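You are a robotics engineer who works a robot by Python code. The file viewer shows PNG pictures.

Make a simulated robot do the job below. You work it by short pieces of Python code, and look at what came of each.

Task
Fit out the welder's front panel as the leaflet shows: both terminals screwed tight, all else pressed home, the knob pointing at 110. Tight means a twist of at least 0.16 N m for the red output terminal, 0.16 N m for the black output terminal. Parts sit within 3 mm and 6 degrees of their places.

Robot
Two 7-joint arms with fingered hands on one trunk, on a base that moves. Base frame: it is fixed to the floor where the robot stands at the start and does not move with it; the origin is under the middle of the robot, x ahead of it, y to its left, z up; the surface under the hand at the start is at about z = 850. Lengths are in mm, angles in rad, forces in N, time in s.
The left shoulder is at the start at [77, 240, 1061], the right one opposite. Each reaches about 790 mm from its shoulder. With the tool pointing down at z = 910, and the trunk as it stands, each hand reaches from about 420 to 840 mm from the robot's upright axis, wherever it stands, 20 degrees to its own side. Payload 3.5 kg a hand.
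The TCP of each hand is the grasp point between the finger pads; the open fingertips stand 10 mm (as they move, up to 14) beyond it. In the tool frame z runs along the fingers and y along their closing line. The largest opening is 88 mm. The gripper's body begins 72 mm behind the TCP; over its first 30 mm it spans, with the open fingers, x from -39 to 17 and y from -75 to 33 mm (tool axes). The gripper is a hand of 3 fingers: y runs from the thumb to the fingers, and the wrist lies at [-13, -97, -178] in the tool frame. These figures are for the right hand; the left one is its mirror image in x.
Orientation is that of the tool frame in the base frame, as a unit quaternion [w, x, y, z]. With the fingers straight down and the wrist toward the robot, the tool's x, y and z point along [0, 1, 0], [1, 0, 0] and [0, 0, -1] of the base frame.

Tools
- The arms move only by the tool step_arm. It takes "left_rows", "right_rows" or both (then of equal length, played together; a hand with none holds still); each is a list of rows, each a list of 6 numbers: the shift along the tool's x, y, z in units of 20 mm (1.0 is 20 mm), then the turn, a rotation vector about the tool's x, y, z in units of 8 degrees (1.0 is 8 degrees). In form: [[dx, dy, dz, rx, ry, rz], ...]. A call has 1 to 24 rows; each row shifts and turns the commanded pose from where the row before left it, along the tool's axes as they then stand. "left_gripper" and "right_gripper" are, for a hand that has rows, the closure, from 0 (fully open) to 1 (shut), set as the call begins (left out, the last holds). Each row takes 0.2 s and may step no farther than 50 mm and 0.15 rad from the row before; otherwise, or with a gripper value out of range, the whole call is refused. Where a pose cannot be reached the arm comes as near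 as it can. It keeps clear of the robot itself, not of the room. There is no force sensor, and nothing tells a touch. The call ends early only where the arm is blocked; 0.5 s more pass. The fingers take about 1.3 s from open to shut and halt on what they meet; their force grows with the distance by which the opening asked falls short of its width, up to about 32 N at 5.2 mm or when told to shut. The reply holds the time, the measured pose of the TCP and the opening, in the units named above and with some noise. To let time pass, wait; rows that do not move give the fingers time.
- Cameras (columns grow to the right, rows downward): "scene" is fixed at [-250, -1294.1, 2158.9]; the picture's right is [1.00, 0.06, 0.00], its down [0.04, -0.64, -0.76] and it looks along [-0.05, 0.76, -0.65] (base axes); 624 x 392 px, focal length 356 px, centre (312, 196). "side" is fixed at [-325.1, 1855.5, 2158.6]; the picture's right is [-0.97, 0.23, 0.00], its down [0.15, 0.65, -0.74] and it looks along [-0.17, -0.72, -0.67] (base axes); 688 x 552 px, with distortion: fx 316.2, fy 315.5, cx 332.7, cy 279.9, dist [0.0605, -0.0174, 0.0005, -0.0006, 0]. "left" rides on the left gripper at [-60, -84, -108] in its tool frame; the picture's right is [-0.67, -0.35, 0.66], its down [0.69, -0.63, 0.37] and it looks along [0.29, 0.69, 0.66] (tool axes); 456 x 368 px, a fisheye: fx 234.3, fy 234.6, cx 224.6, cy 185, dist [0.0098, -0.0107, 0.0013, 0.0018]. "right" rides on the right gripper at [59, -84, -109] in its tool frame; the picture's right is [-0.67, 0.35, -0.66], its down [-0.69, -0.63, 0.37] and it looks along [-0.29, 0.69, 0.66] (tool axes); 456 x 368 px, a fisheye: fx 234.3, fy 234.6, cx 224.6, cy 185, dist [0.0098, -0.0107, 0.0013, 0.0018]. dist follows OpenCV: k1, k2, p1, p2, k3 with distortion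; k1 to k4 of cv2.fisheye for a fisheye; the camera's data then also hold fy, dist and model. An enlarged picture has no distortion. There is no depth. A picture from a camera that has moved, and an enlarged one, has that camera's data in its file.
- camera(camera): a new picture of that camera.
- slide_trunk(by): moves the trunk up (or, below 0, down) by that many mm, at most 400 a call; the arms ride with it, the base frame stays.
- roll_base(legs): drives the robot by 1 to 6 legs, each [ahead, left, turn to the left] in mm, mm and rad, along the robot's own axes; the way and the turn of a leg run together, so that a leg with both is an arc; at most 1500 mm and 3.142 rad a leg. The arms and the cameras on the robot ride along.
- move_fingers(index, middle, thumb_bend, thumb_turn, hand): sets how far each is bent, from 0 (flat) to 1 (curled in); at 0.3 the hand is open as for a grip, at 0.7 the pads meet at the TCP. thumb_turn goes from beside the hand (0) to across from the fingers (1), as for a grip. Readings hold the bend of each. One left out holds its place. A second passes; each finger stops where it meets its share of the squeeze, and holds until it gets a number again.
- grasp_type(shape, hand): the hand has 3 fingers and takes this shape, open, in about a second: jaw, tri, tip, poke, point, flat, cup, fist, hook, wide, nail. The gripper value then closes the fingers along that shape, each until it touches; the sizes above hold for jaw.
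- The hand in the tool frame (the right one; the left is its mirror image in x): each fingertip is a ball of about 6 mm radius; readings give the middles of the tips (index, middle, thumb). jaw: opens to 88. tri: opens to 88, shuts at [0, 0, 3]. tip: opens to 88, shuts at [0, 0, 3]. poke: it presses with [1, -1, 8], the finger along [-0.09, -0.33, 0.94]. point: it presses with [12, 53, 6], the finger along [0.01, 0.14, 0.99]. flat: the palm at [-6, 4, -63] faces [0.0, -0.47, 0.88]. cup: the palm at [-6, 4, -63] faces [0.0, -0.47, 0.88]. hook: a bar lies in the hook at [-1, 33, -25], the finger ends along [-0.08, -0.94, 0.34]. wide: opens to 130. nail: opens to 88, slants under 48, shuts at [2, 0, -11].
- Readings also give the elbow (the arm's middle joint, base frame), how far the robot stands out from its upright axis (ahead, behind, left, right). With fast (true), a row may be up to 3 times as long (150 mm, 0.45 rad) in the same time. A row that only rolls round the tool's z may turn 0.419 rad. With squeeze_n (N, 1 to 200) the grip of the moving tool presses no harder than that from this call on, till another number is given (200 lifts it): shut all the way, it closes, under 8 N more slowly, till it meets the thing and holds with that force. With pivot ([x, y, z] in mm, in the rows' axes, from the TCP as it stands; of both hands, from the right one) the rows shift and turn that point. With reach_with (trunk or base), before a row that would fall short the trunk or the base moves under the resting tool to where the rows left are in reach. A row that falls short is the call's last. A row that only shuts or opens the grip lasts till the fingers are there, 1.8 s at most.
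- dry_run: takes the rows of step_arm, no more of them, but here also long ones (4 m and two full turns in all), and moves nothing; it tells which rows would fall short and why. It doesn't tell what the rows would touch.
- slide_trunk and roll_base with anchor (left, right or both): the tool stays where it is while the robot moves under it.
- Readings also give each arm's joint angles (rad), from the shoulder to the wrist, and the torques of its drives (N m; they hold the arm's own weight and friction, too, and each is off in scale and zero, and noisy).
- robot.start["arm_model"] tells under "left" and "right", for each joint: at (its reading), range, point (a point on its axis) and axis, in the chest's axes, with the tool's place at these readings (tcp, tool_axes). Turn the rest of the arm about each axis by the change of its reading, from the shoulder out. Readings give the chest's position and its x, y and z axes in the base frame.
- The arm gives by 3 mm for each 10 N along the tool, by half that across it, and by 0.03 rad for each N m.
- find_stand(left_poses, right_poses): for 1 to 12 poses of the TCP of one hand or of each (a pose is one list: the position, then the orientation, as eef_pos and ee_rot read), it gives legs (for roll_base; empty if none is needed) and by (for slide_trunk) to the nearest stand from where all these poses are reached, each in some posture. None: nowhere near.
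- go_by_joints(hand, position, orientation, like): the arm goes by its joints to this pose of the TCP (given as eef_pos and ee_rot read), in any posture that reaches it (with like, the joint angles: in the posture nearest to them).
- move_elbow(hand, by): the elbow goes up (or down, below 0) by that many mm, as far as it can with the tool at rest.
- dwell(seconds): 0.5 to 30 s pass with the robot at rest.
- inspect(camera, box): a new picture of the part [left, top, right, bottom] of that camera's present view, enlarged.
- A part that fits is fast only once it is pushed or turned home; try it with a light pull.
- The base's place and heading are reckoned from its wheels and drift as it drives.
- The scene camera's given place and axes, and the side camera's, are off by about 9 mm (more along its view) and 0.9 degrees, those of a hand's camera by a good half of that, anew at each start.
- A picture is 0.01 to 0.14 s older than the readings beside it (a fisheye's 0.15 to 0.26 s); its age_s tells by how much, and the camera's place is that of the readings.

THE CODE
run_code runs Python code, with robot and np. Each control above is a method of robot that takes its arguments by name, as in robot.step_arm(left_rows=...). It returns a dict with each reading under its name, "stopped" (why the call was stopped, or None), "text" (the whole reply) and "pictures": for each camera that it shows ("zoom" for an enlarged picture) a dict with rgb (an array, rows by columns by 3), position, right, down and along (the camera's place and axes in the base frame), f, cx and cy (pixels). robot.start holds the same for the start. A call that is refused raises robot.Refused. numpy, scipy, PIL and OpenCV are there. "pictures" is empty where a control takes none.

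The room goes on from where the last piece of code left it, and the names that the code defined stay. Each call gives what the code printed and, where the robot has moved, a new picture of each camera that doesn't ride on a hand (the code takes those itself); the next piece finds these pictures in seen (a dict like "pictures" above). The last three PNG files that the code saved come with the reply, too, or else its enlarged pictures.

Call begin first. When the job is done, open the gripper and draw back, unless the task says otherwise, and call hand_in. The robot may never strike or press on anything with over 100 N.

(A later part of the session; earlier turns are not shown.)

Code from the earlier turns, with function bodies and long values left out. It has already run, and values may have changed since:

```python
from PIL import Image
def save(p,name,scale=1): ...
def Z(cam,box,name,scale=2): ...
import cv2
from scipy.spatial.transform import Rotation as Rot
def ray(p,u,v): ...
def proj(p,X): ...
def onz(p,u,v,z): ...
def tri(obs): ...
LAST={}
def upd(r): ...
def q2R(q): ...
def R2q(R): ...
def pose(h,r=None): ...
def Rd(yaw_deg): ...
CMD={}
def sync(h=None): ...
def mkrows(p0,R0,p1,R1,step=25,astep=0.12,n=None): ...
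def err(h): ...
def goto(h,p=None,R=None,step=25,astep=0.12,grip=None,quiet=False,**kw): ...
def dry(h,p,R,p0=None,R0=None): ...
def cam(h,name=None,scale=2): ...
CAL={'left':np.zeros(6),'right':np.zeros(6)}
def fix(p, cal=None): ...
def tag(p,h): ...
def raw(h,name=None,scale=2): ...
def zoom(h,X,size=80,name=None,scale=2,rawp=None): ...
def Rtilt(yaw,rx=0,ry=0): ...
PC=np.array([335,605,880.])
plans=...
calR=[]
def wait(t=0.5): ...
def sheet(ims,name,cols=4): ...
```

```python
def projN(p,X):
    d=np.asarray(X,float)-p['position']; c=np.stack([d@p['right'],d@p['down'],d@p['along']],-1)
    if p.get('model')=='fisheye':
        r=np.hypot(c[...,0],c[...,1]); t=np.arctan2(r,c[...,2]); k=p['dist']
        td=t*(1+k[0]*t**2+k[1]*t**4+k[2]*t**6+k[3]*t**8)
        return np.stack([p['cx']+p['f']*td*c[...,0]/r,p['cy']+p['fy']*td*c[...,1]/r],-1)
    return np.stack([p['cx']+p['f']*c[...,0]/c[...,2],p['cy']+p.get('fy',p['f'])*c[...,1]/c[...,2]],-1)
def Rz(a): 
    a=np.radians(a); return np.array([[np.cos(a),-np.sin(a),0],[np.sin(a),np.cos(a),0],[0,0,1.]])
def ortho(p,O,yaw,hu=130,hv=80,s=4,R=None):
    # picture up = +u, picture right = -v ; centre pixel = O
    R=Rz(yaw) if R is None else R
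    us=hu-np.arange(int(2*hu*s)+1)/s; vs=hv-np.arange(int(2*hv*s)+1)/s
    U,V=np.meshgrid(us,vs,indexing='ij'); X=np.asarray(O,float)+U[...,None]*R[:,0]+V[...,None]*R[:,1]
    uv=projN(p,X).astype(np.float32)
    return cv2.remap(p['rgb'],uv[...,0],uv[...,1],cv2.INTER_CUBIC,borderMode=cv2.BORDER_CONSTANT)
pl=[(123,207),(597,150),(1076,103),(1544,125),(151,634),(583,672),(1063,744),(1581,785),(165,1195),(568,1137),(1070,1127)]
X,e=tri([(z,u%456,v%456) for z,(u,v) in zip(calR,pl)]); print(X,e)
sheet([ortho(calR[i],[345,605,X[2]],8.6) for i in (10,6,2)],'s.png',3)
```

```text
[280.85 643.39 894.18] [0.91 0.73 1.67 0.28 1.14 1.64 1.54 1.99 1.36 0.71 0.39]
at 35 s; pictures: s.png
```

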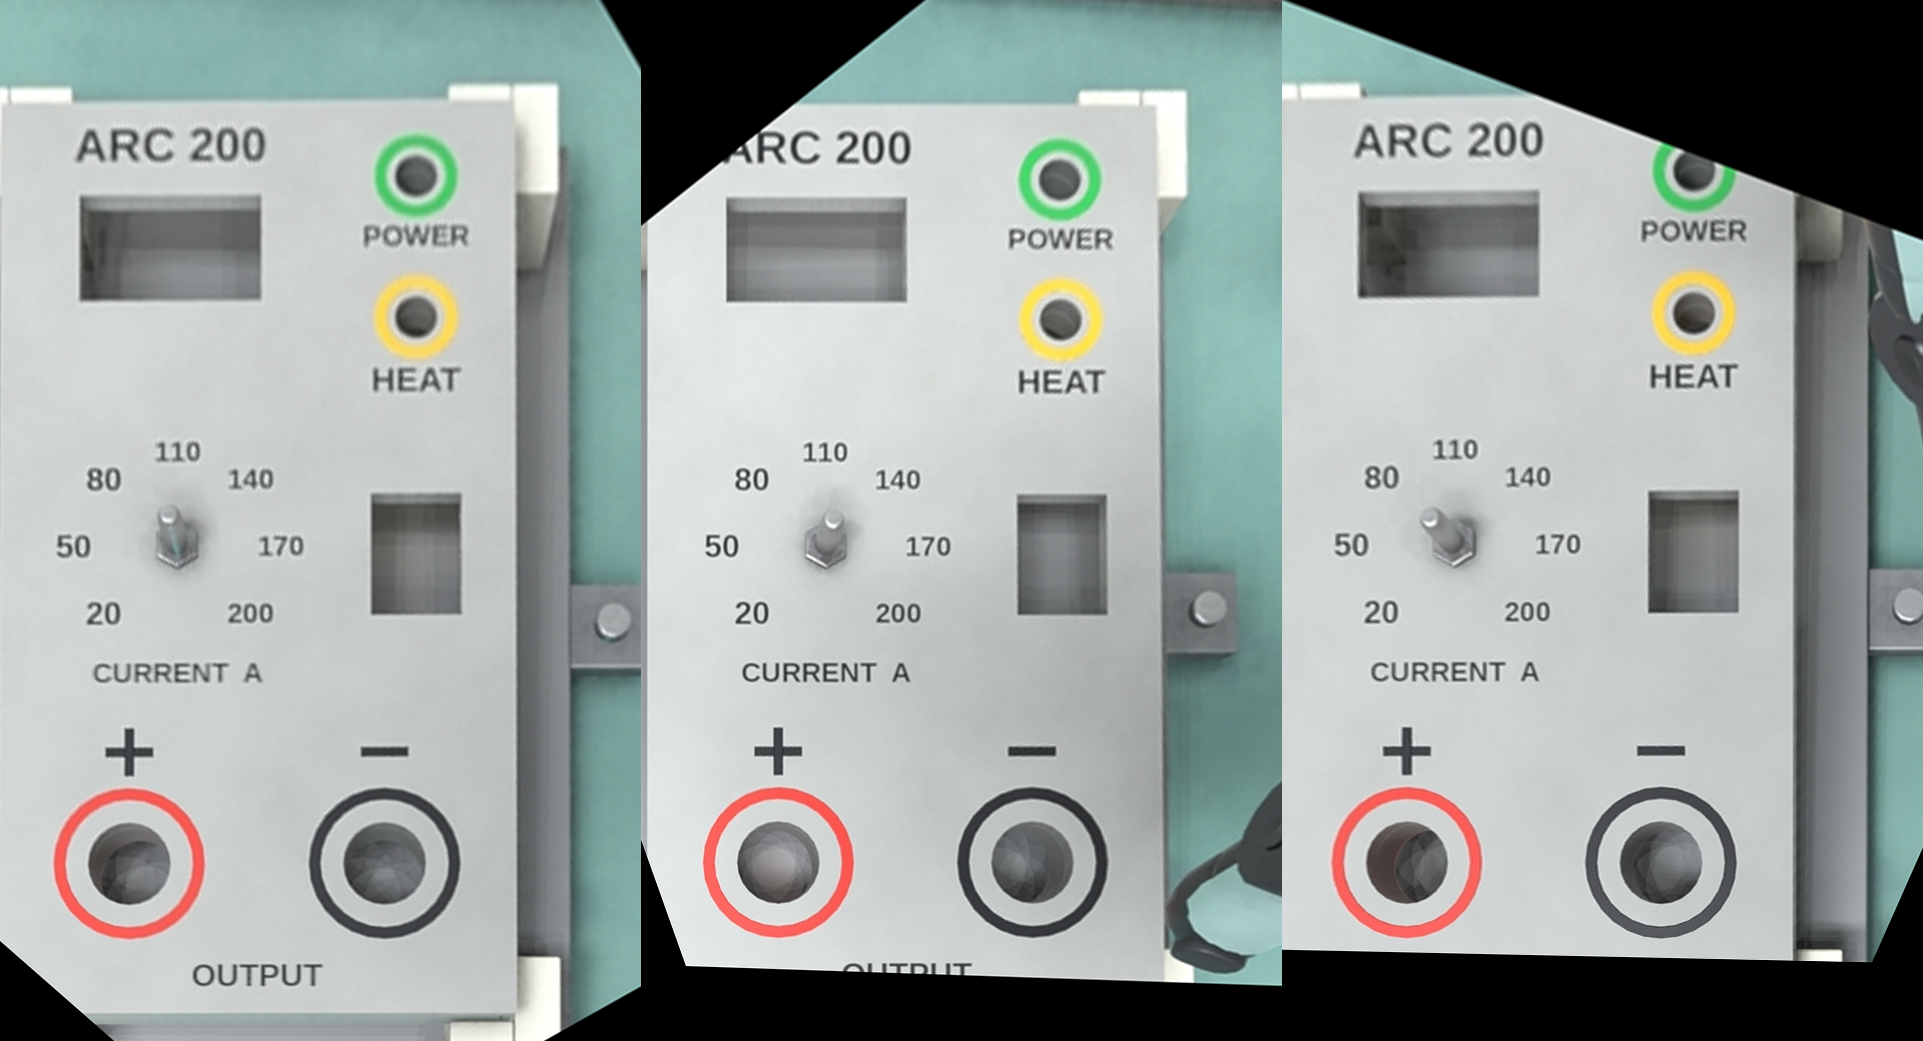

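```python
from scipy.optimize import least_squares
O0=np.array([345,605,894.2]); S=4; HU,HV=130,80
FE={'ARC':(125,146,54,22),'200h':(228,146,42,22),'POWER':(416,236,56,14),'HEAT':(416,380,48,17),'110':(177,452,28,16),'80':(104,480,24,17),'140':(251,479,28,16),'50':(73,546,24,17),'170':(281,546,28,16),'20':(103,613,24,17),'200':(250,613,28,16),'CUR':(160,673,72,16),'A':(253,673,16,16),'plus':(129,752,29,29),'minus':(384,751,32,14),'OUT':(257,975,70,17),
 'green':(416,176,46,46,27),'yellow':(416,317,46,46,27),'red':(129,863,81,81,50),'black':(384,863,81,81,50)}
REF=ortho(calR[10],O0,8.6)
def pix2uv(x,y): return np.array([HU-y/S,HV-x/S,0.])
def match(p,O,yaw,search=16,thr=0.85,R=None,names=None):
    R=Rz(yaw) if R is None else R
    im=ortho(p,O,yaw,R=R).astype(np.float32); out={}
    for n,f in FE.items():
        if names and n not in names: continue
        x,y,a,b=f[:4]
        ch=(lambda I:I[...,2]) if n in('yellow',) else ((lambda I:I[...,0]) if n=='green' else (lambda I:I[...,1]))
        T=ch(REF[y-b:y+b+1,x-a:x+a+1].astype(np.float32))
        x0,y0=max(0,x-a-search),max(0,y-b-search)
        W=np.ascontiguousarray(ch(im[y0:y+b+search+1,x0:x+a+search+1]))
        T=np.ascontiguousarray(T)
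        if len(f)>4:
            yy,xx=np.mgrid[-b:b+1,-a:a+1]; rr=np.hypot(xx,yy); M=((rr>f[4])&(rr<a)).astype(np.float32)
            C=cv2.matchTemplate(W,T,cv2.TM_CCOEFF_NORMED,mask=M)
        else: C=cv2.matchTemplate(W,T,cv2.TM_CCOEFF_NORMED)
        C=np.nan_to_num(C,nan=-1,posinf=-1,neginf=-1); C[C>1.001]=-1
        j,i=np.unravel_index(C.argmax(),C.shape)
        if C[j,i]<thr or min(i,j)==0 or j==C.shape[0]-1 or i==C.shape[1]-1: continue
        dx=0.5*(C[j,i-1]-C[j,i+1])/(C[j,i-1]-2*C[j,i]+C[j,i+1]); dy=0.5*(C[j-1,i]-C[j+1,i])/(C[j-1,i]-2*C[j,i]+C[j+1,i])
        X=np.asarray(O)+R@pix2uv(x0+i+dx+a,y0+j+dy+b)
        out[n]=projN(p,X)
    return out
obsR=[match(z,O0,8.6) for z in calR]; print([len(o) for o in obsR])
names=list(FE); P0=np.array([pix2uv(*FE[n][:2]) for n in names])
def ba(pics,obs,c0):
    def res(x):
        c=x[:6]; Rp=Rz(8.6)@Rot.from_rotvec([x[7],x[8],0]).as_matrix()
        P=np.column_stack([x[9:].reshape(-1,2),np.zeros(len(names))])@Rp.T+O0+[0,0,x[6]]
        out=[]
        for p,o in zip(pics,obs):
            q=fix(p,c); idx=[names.index(n) for n in o]
            out.append((projN(q,P[idx])-np.array(list(o.values()))).ravel())
        out.append(c[:3]/20); out.append(c[3:]/0.03)
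        return np.concatenate(out)
    s=least_squares(res,np.r_[c0,0,0,0,P0[:,:2].ravel()],x_scale='jac'); 
    cov=np.linalg.inv(s.jac.T@s.jac)*np.mean(s.fun**2)
    return s,np.sqrt(np.diag(cov))
s,sg=ba(calR,obsR,np.zeros(6)); print('rms',np.sqrt(np.mean(s.fun**2))); print(s.x[:3],np.degrees(s.x[3:6]),s.x[6],np.degrees(s.x[7:9])); print(sg[:3],np.degrees(sg[3:6]),sg[6])
k=0
for o in obsR:
    f=s.fun[k:k+2*len(o)].reshape(-1,2); k+=2*len(o); print(f.mean(0),f.std(0))
```

```text
[19, 18, 18, 20, 19, 20, 18, 18, 19, 19, 20]
rms 1.3515852531743764
[-2.35 -0.87 12.62] [-1.21  0.44  0.04] -1.4097759874261766 [ 0.3  -0.18]
[0.52 0.74 0.94] [0.13 0.12 0.16] 0.35606129300594436
[-1.49  0.51] [0.16 0.1 ]
[0.81 0.28] [0.47 0.36]
[-0.13  0.85] [0.42 0.15]
[-1.74  0.2 ] [0.71 0.17]
[0.93 0.34] [0.16 0.21]
[ 1.08 -2.33] [0.38 0.35]
[-1.68 -2.54] [0.71 0.61]
[0.5  2.56] [0.32 0.79]
[1.86 0.05] [0.61 0.17]
[ 0.88 -0.06] [0.38 0.23]
[-1.06  0.42] [0.72 0.69]
at 35 s; pictures: none, as the robot has not moved
```

```python
def perturb(p,d,piv=None):
    q=dict(p); W=Rot.from_rotvec(d[3:]).as_matrix(); piv=p['pt'] if piv is None else piv
    q['position']=piv+W@(p['position']-piv)+d[:3]
    for k in ('right','down','along'): q[k]=W@p[k]
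    return q
def ba2(pics,obs,c0,st=0.6,sr=0.003,spx=0.15):
    n=len(pics); m=len(names)
    def res(x):
        c=x[:6]; Rp=Rz(8.6)@Rot.from_rotvec([x[7],x[8],0]).as_matrix()
        P=np.column_stack([x[9:9+2*m].reshape(-1,2),np.zeros(m)])@Rp.T+O0+[0,0,x[6]]
        D=x[9+2*m:].reshape(n,6); out=[]
        for p,o,d in zip(pics,obs,D):
            q=perturb(fix(p,c),d); idx=[names.index(k) for k in o]
            out.append((projN(q,P[idx])-np.array(list(o.values()))).ravel()/spx)
        out+= [(D/np.r_[[st]*3,[sr]*3]).ravel(),c[:3]/10,c[3:]/0.02]
        return np.concatenate(out)
    s=least_squares(res,np.r_[c0,0,0,0,P0[:,:2].ravel(),np.zeros(6*n)],x_scale='jac')
    return s,np.sqrt(np.diag(np.linalg.inv(s.jac.T@s.jac)))
s,sg=ba2(calR,obsR,s.x[:6]); m=len(names); nob=2*sum(len(o) for o in obsR)
print('px rms',0.15*np.sqrt(np.mean(s.fun[:nob]**2))); print(s.x[:3],np.degrees(s.x[3:6]),s.x[6],np.degrees(s.x[7:9])); print(sg[:3],np.degrees(sg[3:6]),sg[6])
D=s.x[9+2*m:].reshape(-1,6); print(np.c_[D[:,:3],np.degrees(D[:,3:])])
PP=s.x[9:9+2*m].reshape(-1,2); print(dict(zip(names,PP)))
CAL['right']=s.x[:6].copy(); sR=s
def draw(p,pts,name,scale=2,rad=None,lines=None,col=(255,0,255)):
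    im=cv2.resize(p['rgb'],None,fx=scale,fy=scale,interpolation=cv2.INTER_CUBIC)
    f=lambda X:(projN(p,X)+0.5)*scale-0.5
    for X in pts:
        u=f(X); cv2.drawMarker(im,(int(round(u[0])),int(round(u[1]))),col,cv2.MARKER_CROSS,9,1)
        if rad:
            d=X-p['position']; d/=np.linalg.norm(d); a=np.cross(d,[0,0,1]); a/=np.linalg.norm(a); b=np.cross(d,a)
            t=np.linspace(0,2*np.pi,40)[:,None]; cv2.polylines(im,[np.round(f(X+rad*(np.cos(t)*a+np.sin(t)*b))*16).astype(np.int32)],True,col,1,cv2.LINE_AA,4)
    for L in lines or []:
        cv2.polylines(im,[np.round(f(np.array(L))*16).astype(np.int32)],False,col,1,cv2.LINE_AA,4)
    if name: Image.fromarray(im).save(name)
    return im
def tips(h):
    p,R=pose(h); return np.array(LAST[h+'_fingertips'])@R.T+p
T=tips('right')
z1=zoom('right',T[0],76); z2=zoom('right',T[2],76)
sheet([draw(z1,T,None,rad=6),draw(z2,T,None,rad=6)],'s.png',2)
```

```text
px rms 0.05235932086291029
[-2.12 -3.64  3.93] [-0.7   0.3  -0.04] -2.706384915989887 [ 0.08 -0.06]
[0.72 1.08 1.7 ] [0.13 0.12 0.24] 1.0242597021947806
[[-0.42  0.11 -1.22 -0.01 -0.    0.02]
 [ 0.66  0.14 -0.89  0.02  0.05 -0.01]
 [-0.21 -0.55 -0.26 -0.08  0.09  0.06]
 [-0.94  0.28 -0.02 -0.03  0.01  0.04]
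 [ 0.01 -0.44  0.6  -0.01 -0.03 -0.04]
 [ 1.22 -0.05  1.04  0.06 -0.08  0.01]
 [ 0.29  1.44  0.98 -0.03 -0.05 -0.03]
 [-0.89  0.31  0.28  0.02  0.03 -0.09]
 [ 0.22 -0.78  0.75  0.03 -0.05  0.01]
 [-0.09 -0.31 -0.47 -0.02 -0.04  0.01]
 [ 0.14 -0.15 -0.78 -0.04  0.   -0.01]]
{'ARC': array([94.38, 48.17]), '200h': array([94.3 , 22.29]), 'POWER': array([ 71.37, -24.9 ]), 'HEAT': array([ 34.96, -24.91]), '110': array([16.91, 34.92]), '80': array([ 9.88, 53.18]), '140': array([10.07, 16.37]), '50': array([-6.73, 60.9 ]), '170': array([-6.82,  8.84]), '20': array([-23.61,  53.32]), '200': array([-23.67,  16.56]), 'CUR': array([-38.7 ,  39.03]), 'A': array([-38.73,  15.78]), 'plus': array([-58.5 ,  46.72]), 'minus': array([-58.32, -16.9 ]), 'OUT': array([-114.29,   14.68]), 'green': array([ 86.59, -24.87]), 'yellow': array([ 50.89, -24.88]), 'red': array([-86.25,  46.63]), 'black': array([-86.34, -16.92])}
at 35 s; pictures: s.png
```

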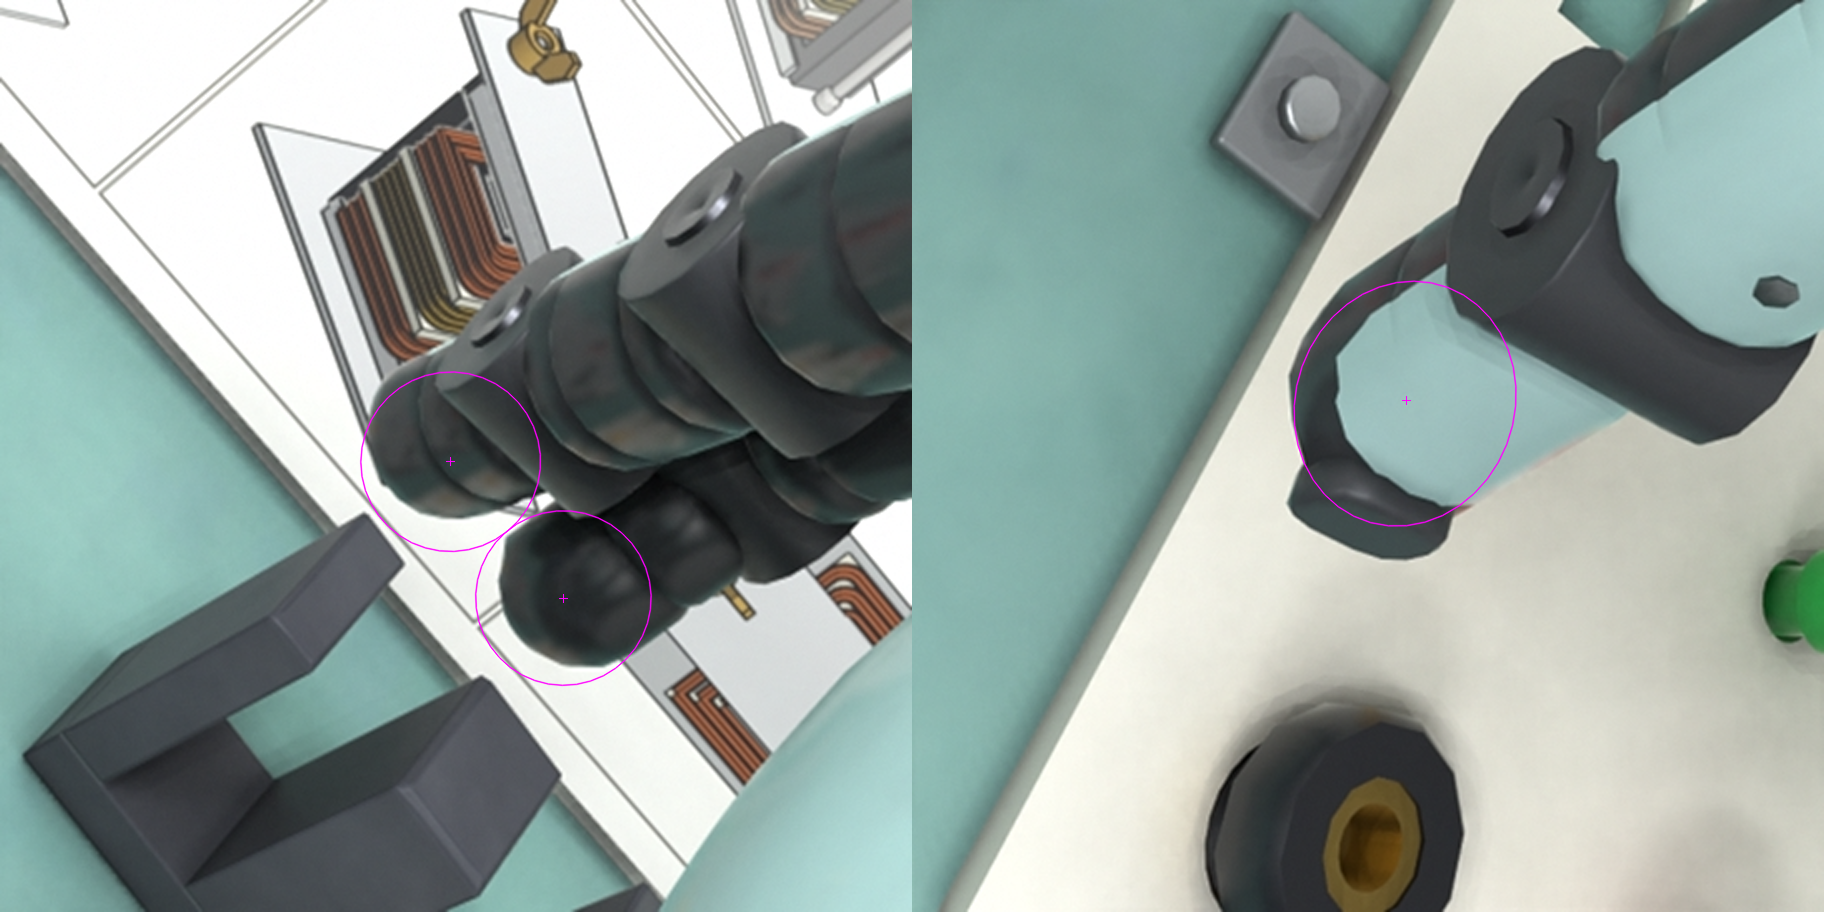

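```python
s,sg=ba2(calR,obsR,CAL['right'],st=0.8,sr=0.0008,spx=0.07)
print('px rms',0.07*np.sqrt(np.mean(s.fun[:nob]**2))); print(s.x[:3],np.degrees(s.x[3:6]),s.x[6],np.degrees(s.x[7:9])); print(sg[:3],np.degrees(sg[3:6]),sg[6])
D=s.x[9+2*m:].reshape(-1,6); print(np.c_[D[:,:3],np.degrees(D[:,3:])])
PP=s.x[9:9+2*m].reshape(-1,2); print({k:v for k,v in zip(names,PP) if k in('red','black','green','yellow')})
CAL['right']=s.x[:6].copy(); sR=s
OP=O0+[0,0,s.x[6]]
SH=OP+Rz(8.6)@np.array([-6.8,35,5])
views=[]
for yaw,t,X in [(8.6,[30,0,70],SH),(-45,[30,0,70],SH)]:
    R=Rd(yaw); p=X-R@np.array(t,float); goto('right',p,R); wait(0.6)
    views.append(zoom('right',X,60))
sheet([cv2.resize(v['rgb'],None,fx=2,fy=2,interpolation=cv2.INTER_CUBIC) for v in views],'s.png',2)
```

```text
px rms 0.05177371074268586
[-2.37 -3.73  3.89] [-0.7   0.34 -0.14] -2.73641949466296 [ 0.11 -0.06]
[0.59 1.35 2.18] [0.04 0.04 0.08] 1.3136915410070613
[[-0.43  0.1  -1.27  0.01 -0.01  0.02]
 [ 0.64  0.16 -0.93  0.03  0.02 -0.01]
 [-0.25 -0.53 -0.31 -0.04  0.05  0.06]
 [-0.95  0.29 -0.04 -0.01  0.01  0.02]
 [ 0.   -0.43  0.62  0.01 -0.01 -0.04]
 [ 1.31  0.    1.12  0.03 -0.03  0.03]
 [ 0.3   1.51  1.06 -0.05 -0.01 -0.03]
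 [-0.92  0.35  0.31  0.02  0.06 -0.09]
 [ 0.21 -0.78  0.82  0.03 -0.03  0.01]
 [-0.08 -0.35 -0.49 -0.01 -0.04  0.03]
 [ 0.16 -0.31 -0.89 -0.01 -0.01 -0.  ]]
{'green': array([ 86.64, -24.6 ]), 'yellow': array([ 50.92, -24.67]), 'red': array([-86.38,  46.64]), 'black': array([-86.36, -16.94])}
right at [335.9 608.4 965.1] err [-1.63 -0.53 -1.36] [-0.1   0.24  0.48] w 87.5
right at [309.9 618.9 967.9] err [-1.93  1.52  1.44] [0.06 0.15 0.18] w 87.5
at 40 s; pictures: scene, side, s.png
```

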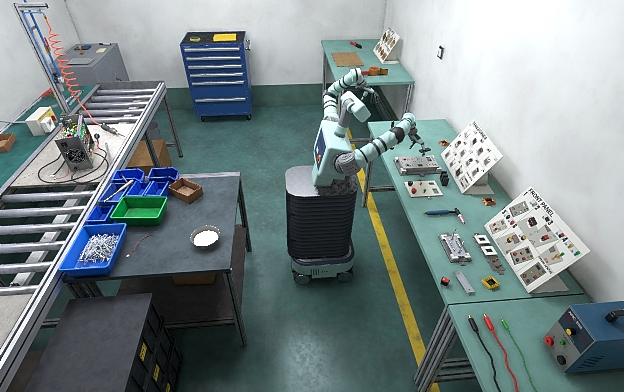

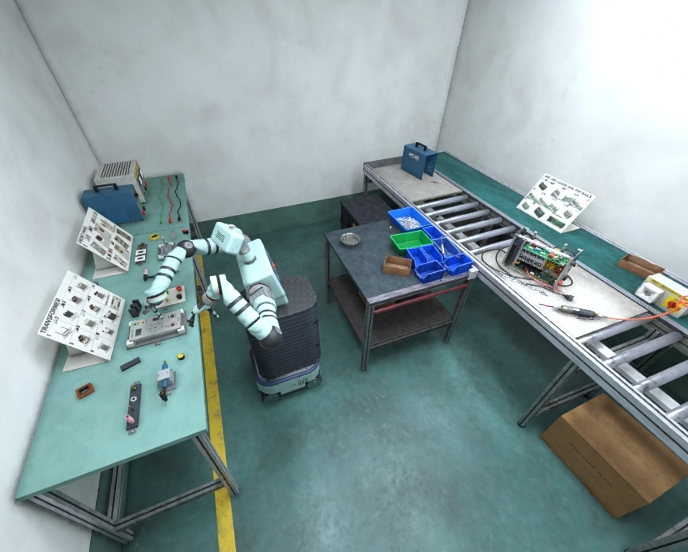

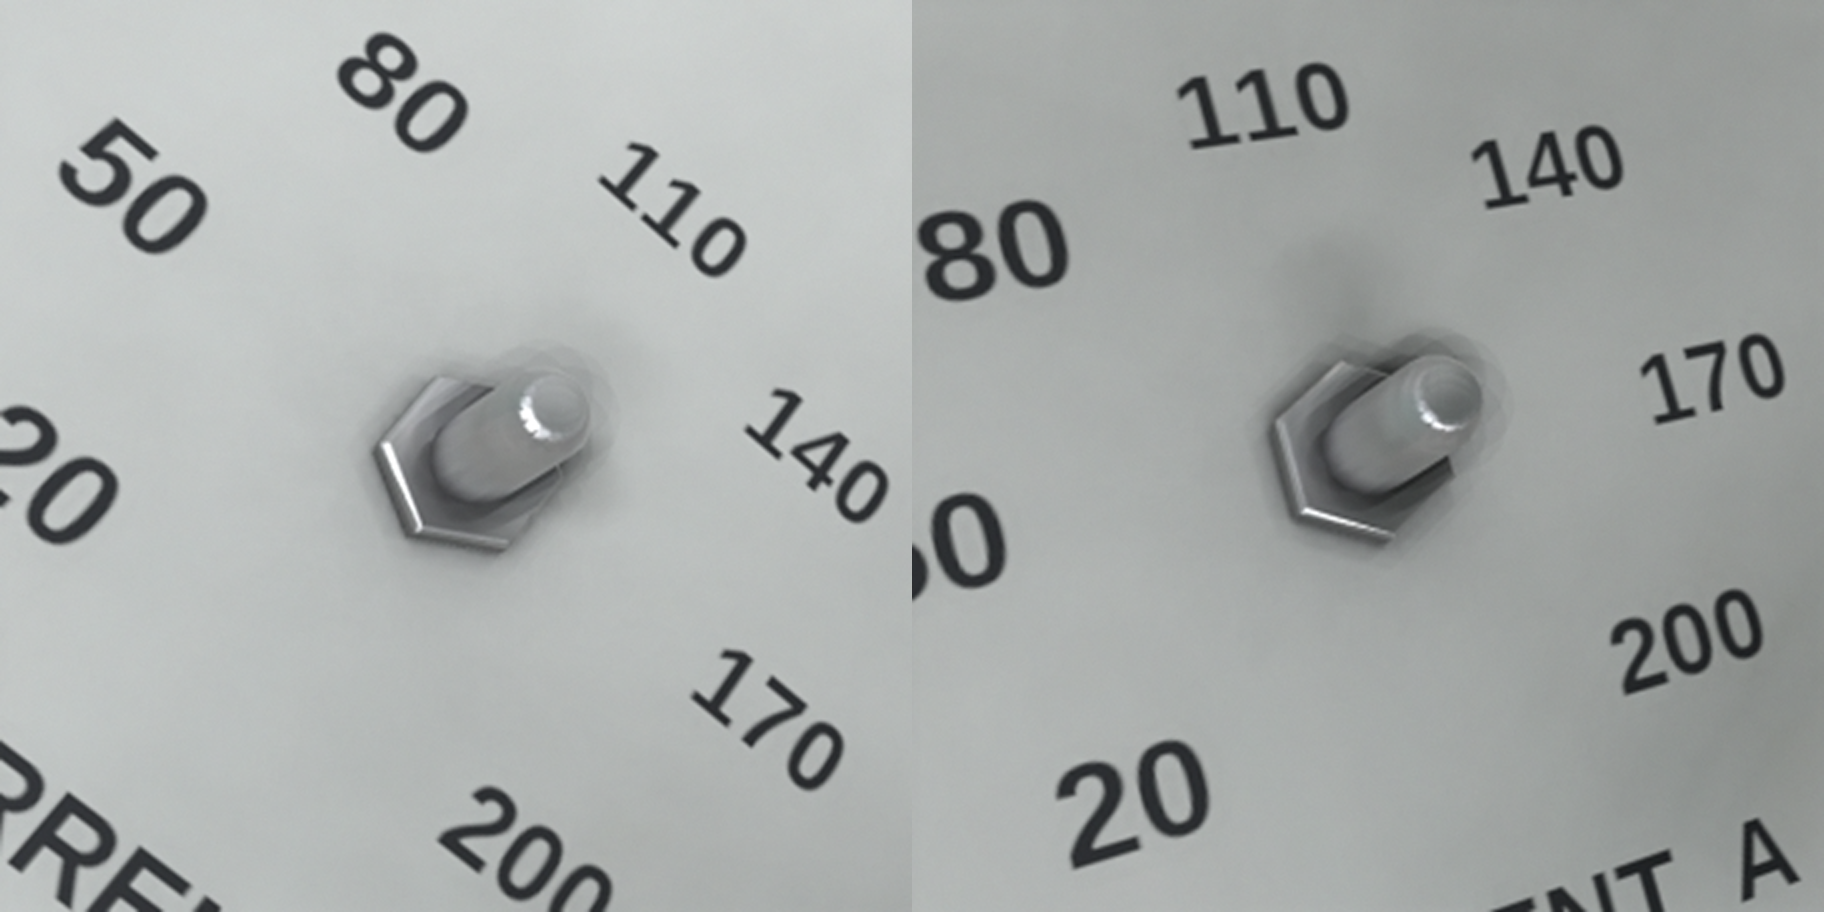

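```python
FP={n:np.r_[PP[i],0.] for i,n in enumerate(names)}   # marks in the panel frame
PAN=[OP.copy(),Rz(8.6)@Rot.from_rotvec([sR.x[7],sR.x[8],0]).as_matrix()]
def to_pan(p,O,R):
    q=dict(p); q['position']=R.T@(p['position']-O)
    for k in ('right','down','along'): q[k]=R.T@p[k]
    q['hand_src']=p.get('hand'); q['hand']=None
    return q
def locate(pics,O=None,R=None,search=24,verbose=True,sr=0.01,names_=None,thr=0.85):
    # pictures from one camera pose -> panel pose (O,R) in the base frame as this camera sees it
    if isinstance(pics,dict): pics=[pics]
    O=PAN[0].copy() if O is None else np.array(O,float); R=PAN[1].copy() if R is None else R
    R00=R.copy()
    for it in range(3):
        obs=[match(p,O,0,search=search if it==0 else 6,R=R,names=names_,thr=thr) for p in pics]
        n=sum(len(o) for o in obs)
        if n<3: print('too few marks',n); return None
        def res(x):
            Rn=Rot.from_rotvec(x[3:]).as_matrix()@R; out=[]
            for p,o in zip(pics,obs):
                if o: out.append((projN(p,np.array([FP[k] for k in o])@Rn.T+O+x[:3])-np.array(list(o.values()))).ravel()/(0.1*max(1,p['f']/600)))
            out.append(Rot.from_matrix(Rn@R00.T).as_rotvec()/np.array([sr,sr,0.1]))
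            return np.concatenate(out)
        s=least_squares(res,np.zeros(6),x_scale=[1,1,1,.01,.01,.01],loss='soft_l1',f_scale=2)
        O=O+s.x[:3]; R=Rot.from_rotvec(s.x[3:]).as_matrix()@R
    if verbose: print('marks',n,'rms',round(float(np.sqrt(np.mean(s.fun[:-3]**2))),2),'O',O,'rot',np.degrees(Rot.from_matrix(R).as_rotvec()))
    return O,R
regR=[]
for z in calR+views:
    L=locate(z); regR.append(to_pan(z,*L))
ims=[ortho(q,[0,0,0],0,hu=130,hv=85,s=8).astype(np.float32) for q in regR[:11]]
A=np.stack(ims); A[(A.sum(-1)<10)]=np.nan
import warnings; warnings.simplefilter('ignore')
MOS=np.nan_to_num(np.nanmedian(A,0)).astype(np.uint8)
Image.fromarray(MOS[:1100]).save('m1.png'); Image.fromarray(MOS[1000:]).save('m2.png')
```

```text
marks 19 rms 0.2 O [346.44 605.86 895.02] rot [-0.3   0.64  8.44]
marks 18 rms 0.23 O [344.9  605.99 894.86] rot [-0.55  0.4   8.47]
marks 18 rms 0.41 O [345.46 607.04 894.33] rot [-0.58  0.13  8.4 ]
marks 20 rms 0.76 O [345.51 605.24 894.26] rot [-0.48  0.4   8.33]
marks 19 rms 0.5 O [344.87 606.26 893.6 ] rot [-0.24  0.63  8.39]
marks 20 rms 0.83 O [344.58 604.9  892.88] rot [-0.32  0.69  8.69]
marks 18 rms 0.41 O [346.06 603.99 892.75] rot [0.17 0.72 8.5 ]
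marks 18 rms 0.69 O [347.44 604.48 893.55] rot [0.37 0.58 8.56]
marks 20 rms 0.65 O [346.06 606.5  892.47] rot [0.   0.71 8.27]
marks 19 rms 0.31 O [346.57 606.37 893.67] rot [-0.29  0.66  8.52]
marks 20 rms 0.17 O [345.24 605.81 894.11] rot [-0.28  0.63  8.47]
marks 4 rms 0.19 O [344.26 604.13 892.81] rot [ 0.02 -0.01  8.52]
marks 5 rms 0.06 O [345.02 605.34 891.21] rot [0.   0.13 8.52]
at 40 s; pictures: m1.png, m2.png
```

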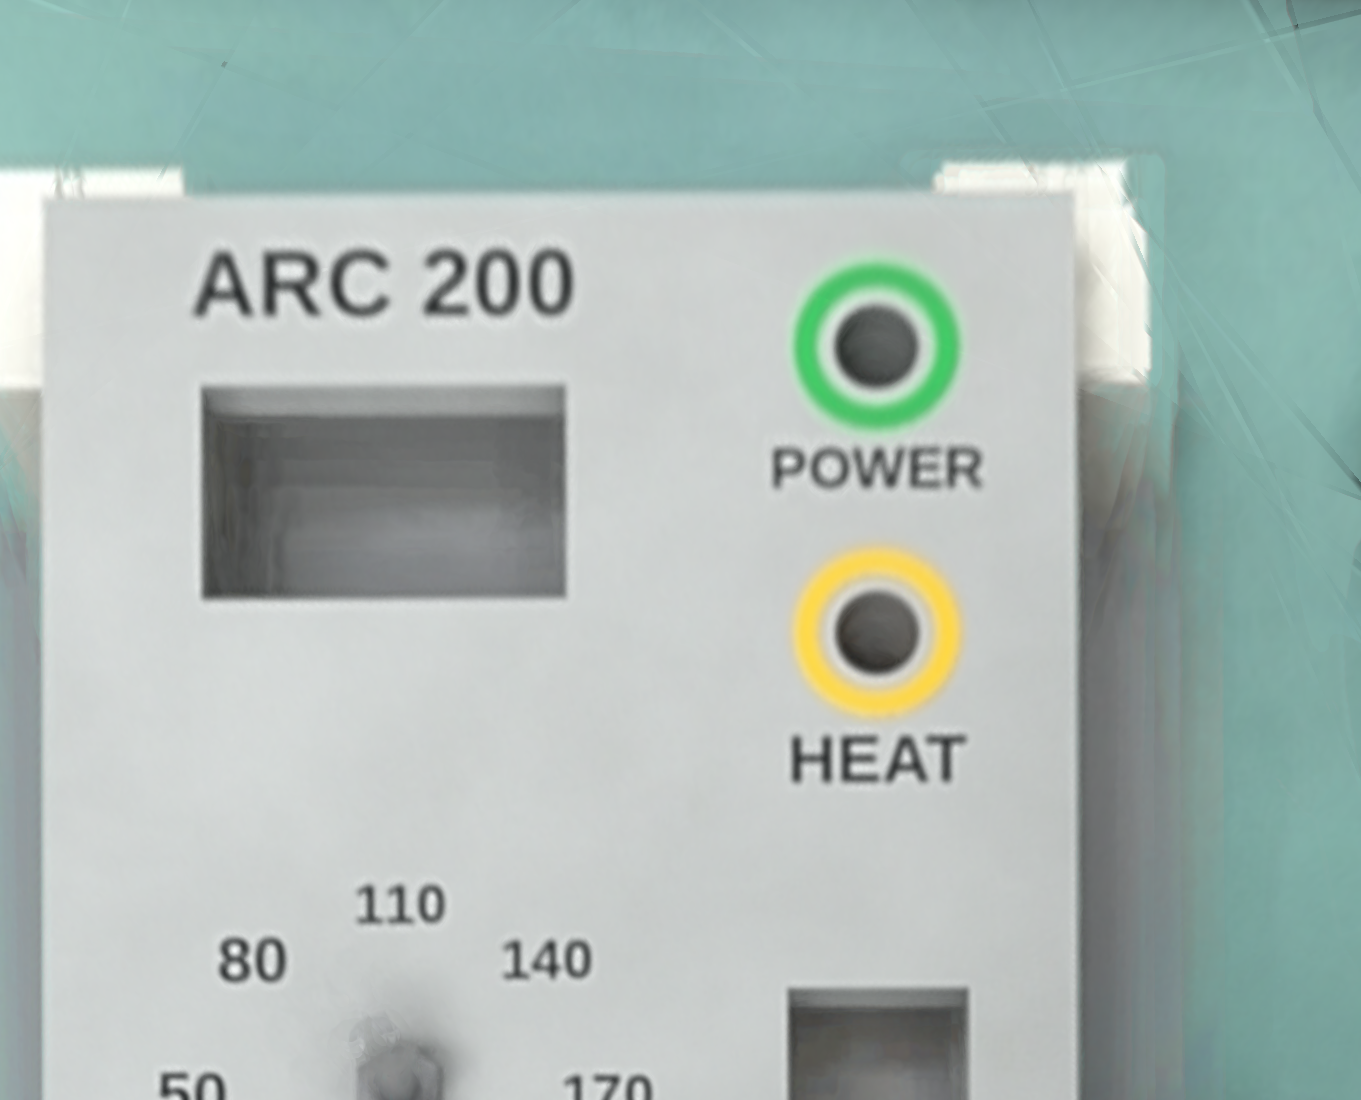

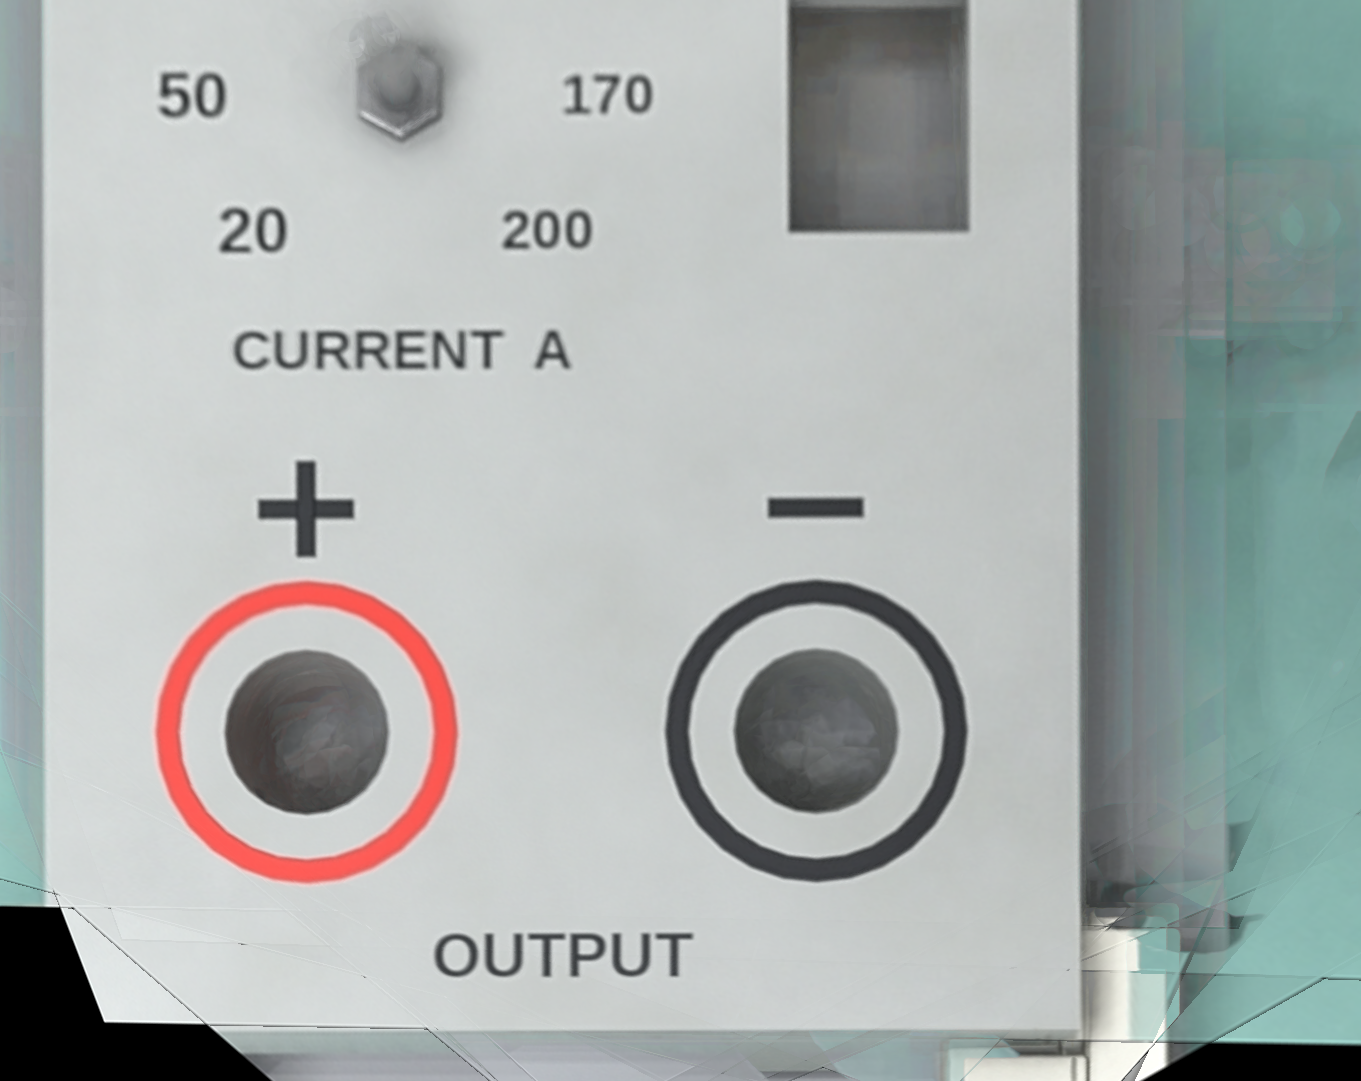

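```python
meas={'disp':(384.2,492.2),'green':(877,346),'yellow':(877.5,632),'switch':(878.7,1110.5),'red':(307,1731.5),'black':(816.5,1730.5),'shaft':(400,1095)}
HOLE={'disp':(78,22),'green':(96,-40),'yellow':(60,-40),'switch':(0,-40),'red':(-78,32),'black':(-78,-32),'shaft':(2,20)}
a=np.array([complex(130-meas[k][1]/8,85-meas[k][0]/8) for k in meas]); b=np.array([complex(*HOLE[k]) for k in meas])
co=np.linalg.lstsq(np.c_[a,np.ones(7)],b,rcond=None)[0]; print(abs(co[0]),np.degrees(np.angle(co[0])),co[1],np.abs(co[0]*a+co[1]-b))
def simil(X):
    w=co[0]*complex(X[0],X[1])+co[1]; return np.array([w.real,w.imag,X[2]*abs(co[0])])
Rs=Rz(np.degrees(np.angle(co[0])))
regN=[]
for q in regR:
    q=dict(q); q['position']=simil(q['position'])
    for k in ('right','down','along'): q[k]=Rs@q[k]
    regN.append(q)
A=np.stack([ortho(q,[0,0,0],0).astype(np.float32) for q in regN[:11]]); A[(A.sum(-1)<10)]=np.nan
REF=np.nan_to_num(np.nanmedian(A,0)).astype(np.uint8)
FE_old=dict(FE)
for n in names:
    X=simil(FP[n]); x=int(round((HV-X[1])*S)); y=int(round((HU-X[0])*S))
    FE[n]=(x,y)+tuple(FE_old[n][2:]); FP[n]=pix2uv(x,y)
HOLE={k:np.array([v[0],v[1],0.]) for k,v in HOLE.items()}
inv=(0-co[1])/co[0]
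PAN=[OP+Rz(8.6)@np.array([inv.real,inv.imag,0]),Rz(8.5)]
im=REF.copy()
for n,f in FE.items(): cv2.rectangle(im,(f[0]-f[2],f[1]-f[3]),(f[0]+f[2],f[1]+f[3]),(255,0,255),1)
Image.fromarray(im).save('ref.png')
obsR=[]
for z in calR:
    L=locate(fix(z)); obsR.append(match(fix(z),L[0],0,R=L[1],search=6))
goto('right',[290,560,1000],Rd(8.6))
trayv=[]
for yaw,t in [(8.6,[35,10,90]),(50,[35,10,90]),(-35,[35,10,90])]:
    X=np.array([295,395,880.]); R=Rd(yaw); p=X-R@np.array(t,float)
    d=dry('right',p,R)['text']
    if not d.startswith('every'): print(d[:200]); continue
    goto('right',p,R); wait(0.6); trayv.append(zoom('right',X,150))
sheet([cv2.resize(v['rgb'],None,fx=1.5,fy=1.5,interpolation=cv2.INTER_CUBIC) for v in trayv],'s.png',3)
```

```text
1.005739221831308 -0.13117363916974742 (8.863914200753168-15.071950593620628j) [0.19 0.07 0.1  0.06 0.04 0.04 0.15]
marks 19 rms 0.14 O [335.18 618.49 891.53] rot [ 0.09 -0.04  8.71]
marks 18 rms 0.12 O [334.06 618.58 891.13] rot [ 0.06 -0.08  8.74]
marks 18 rms 0.33 O [334.94 619.62 890.6 ] rot [ 0.16 -0.12  8.66]
marks 20 rms 0.61 O [335.97 618.81 890.49] rot [ 0.12 -0.06  8.7 ]
marks 19 rms 0.48 O [334.95 619.09 889.83] rot [ 0.1  -0.05  8.77]
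marks 20 rms 0.79 O [333.31 618.95 889.07] rot [0.07 0.   8.71]
marks 18 rms 0.51 O [334.31 616.87 889.24] rot [ 0.2  -0.06  8.77]
marks 18 rms 0.85 O [335.47 617.72 889.99] rot [ 0.06 -0.13  8.82]
marks 20 rms 0.7 O [334.35 618.7  889.3 ] rot [ 0.05 -0.02  8.72]
marks 19 rms 0.28 O [334.56 618.93 890.58] rot [ 0.12 -0.02  8.7 ]
marks 20 rms 0.12 O [334.73 619.11 890.82] rot [ 0.12 -0.04  8.74]
right at [ 287.4  560.1 1001.4] err [-2.6  0.1  1.4] [-0.37 -0.43  0.32] w 87.5
right at [287.9 358.  972.2] err [-2.45 -0.9   2.2 ] [-0.47 -0.2   0.16] w 87.5
right hand would fall short: row 11, 12 (row 11: joint 7 at its end (1 is at the shoulder); short by 2.0 mm and 0.07 rad; another posture of the arm reaches the last pose; with reach_with the robot lo
right at [265.5 370.9 972.4] err [-1.23 -1.17  2.4 ] [-0.26 -0.   -0.13] w 87.5
at 48 s; pictures: scene, side, ref.png
```

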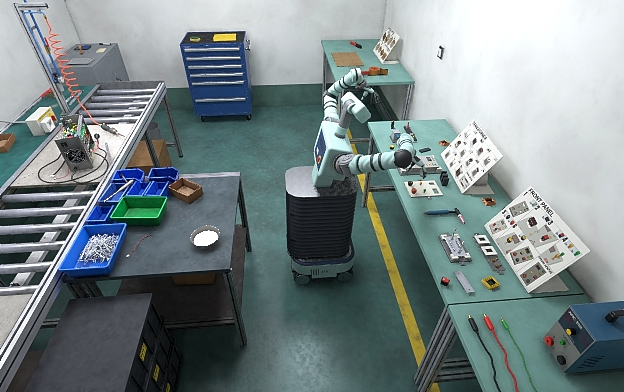

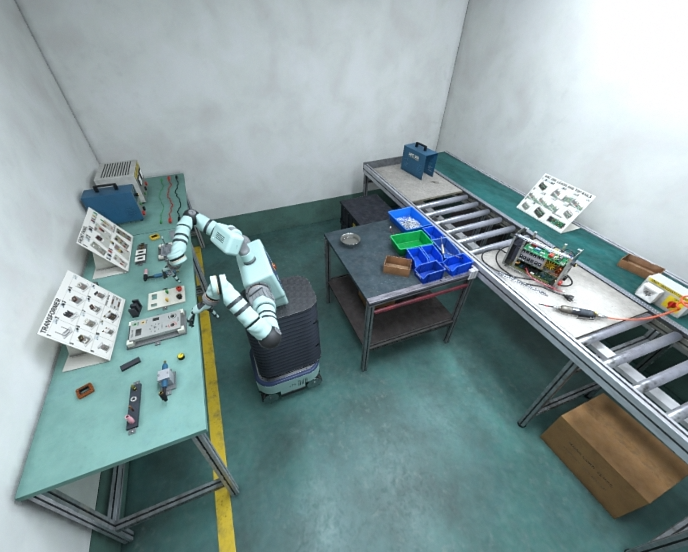

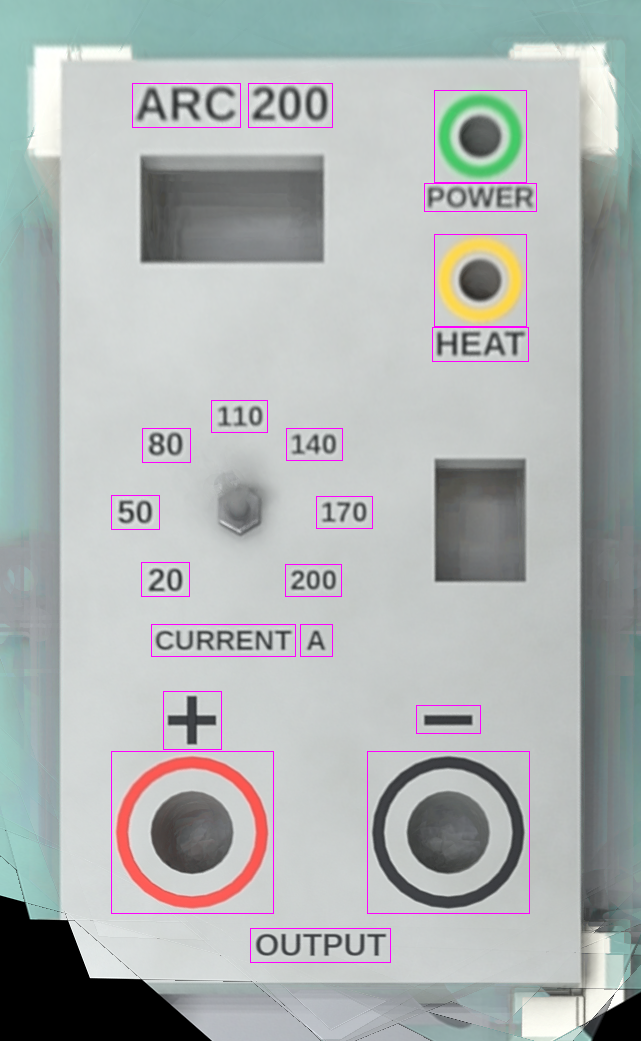

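View /workdir/runs/start0/s.png

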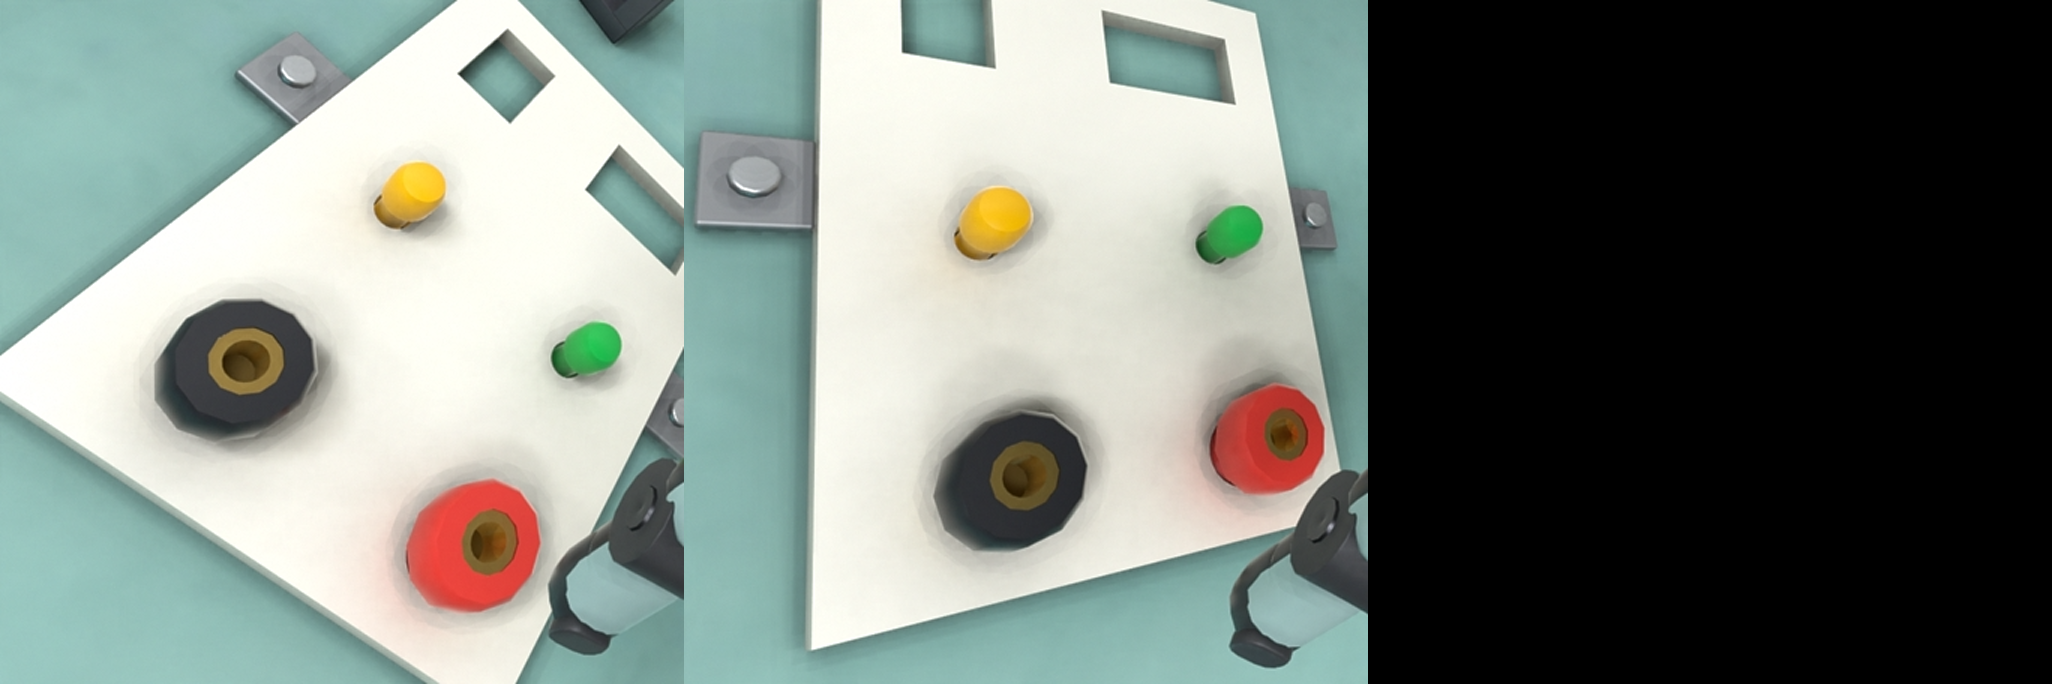

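```python
goto('right',[230,260,1060],Rd(8.6))
print(LAST['right_joint angles'])
try:
    r=upd(robot.go_by_joints(hand='left',position=[130,820,1130],orientation=R2q(Rd(8.6)),like=[2.344,0.819,1.614,1.892,2.159,-1.58,1.99]))
    print(r['text'])
    CMD['left']=(np.array([130,820,1130.]),Rd(8.6)); print(err('left'))
except robot.Refused as e: print('refused',e)
```

```text
right at [ 229.1  261.2 1065.6] err [-0.9  1.2  5.6] [-0.06 -0.25 -0.  ] w 87.5
[2.353, 1.85, -1.625, 2.255, -2.012, 1.56, -2.674]
time: 51.7
left_eef_pos: [132.2, 820.0, 1127.7]
left_ee_rot: [-0.003, 0.652, 0.758, -0.002]
left_width: 87.6
left_shape: jaw
left_bend: [0.3, 0.3, 0.3, 0.97]
left_fingertips: [[-5.8, 49.3, 1.8], [8.3, 49.3, 2.8], [0.5, -50.0, 1.7]]
left_joint angles: [0.312, 2.265, 0.489, 2.019, 2.377, -1.415, 1.204]
left_joint torques: [4.91, 6.06, 4.48, -3.44, -0.34, 0.17, -0.01]
left_elbow: [-213.2, 957.9, 1262.0]
right_eef_pos: [229.4, 260.7, 1065.0]
right_ee_rot: [0.002, 0.652, 0.758, 0.001]
right_width: 87.5
right_shape: jaw
right_bend: [0.3, 0.3, 0.3, 0.97]
right_fingertips: [[4.7, 49.3, 1.4], [-8.4, 49.9, 2.9], [0.5, -50.0, 0.9]]
right_joint angles: [2.354, 1.848, -1.623, 2.257, -2.014, 1.564, -2.672]
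right_joint torques: [6.46, -2.14, 5.22, -2.61, -0.21, -0.27, 0.09]
right_elbow: [-28.9, 3.9, 1189.2]
trunk travel left (down, up): [-150.0, 305.0]
robot x, y, heading: [-265.3, 481.4, 0.158]
stands out: [516.0, 247.0, 540.0, 583.0]
chest position: [-216.3, 489.3, 1067.2]
chest axes: [[0.9575, 0.1522, -0.2452], [-0.1569, 0.9876, 0.0002], [0.2422, 0.0383, 0.9695]]
(array([ 2.2,  0. , -2.3]), array([ 0.05,  0.41, -0.  ]))
at 52 s; pictures: scene, side
```

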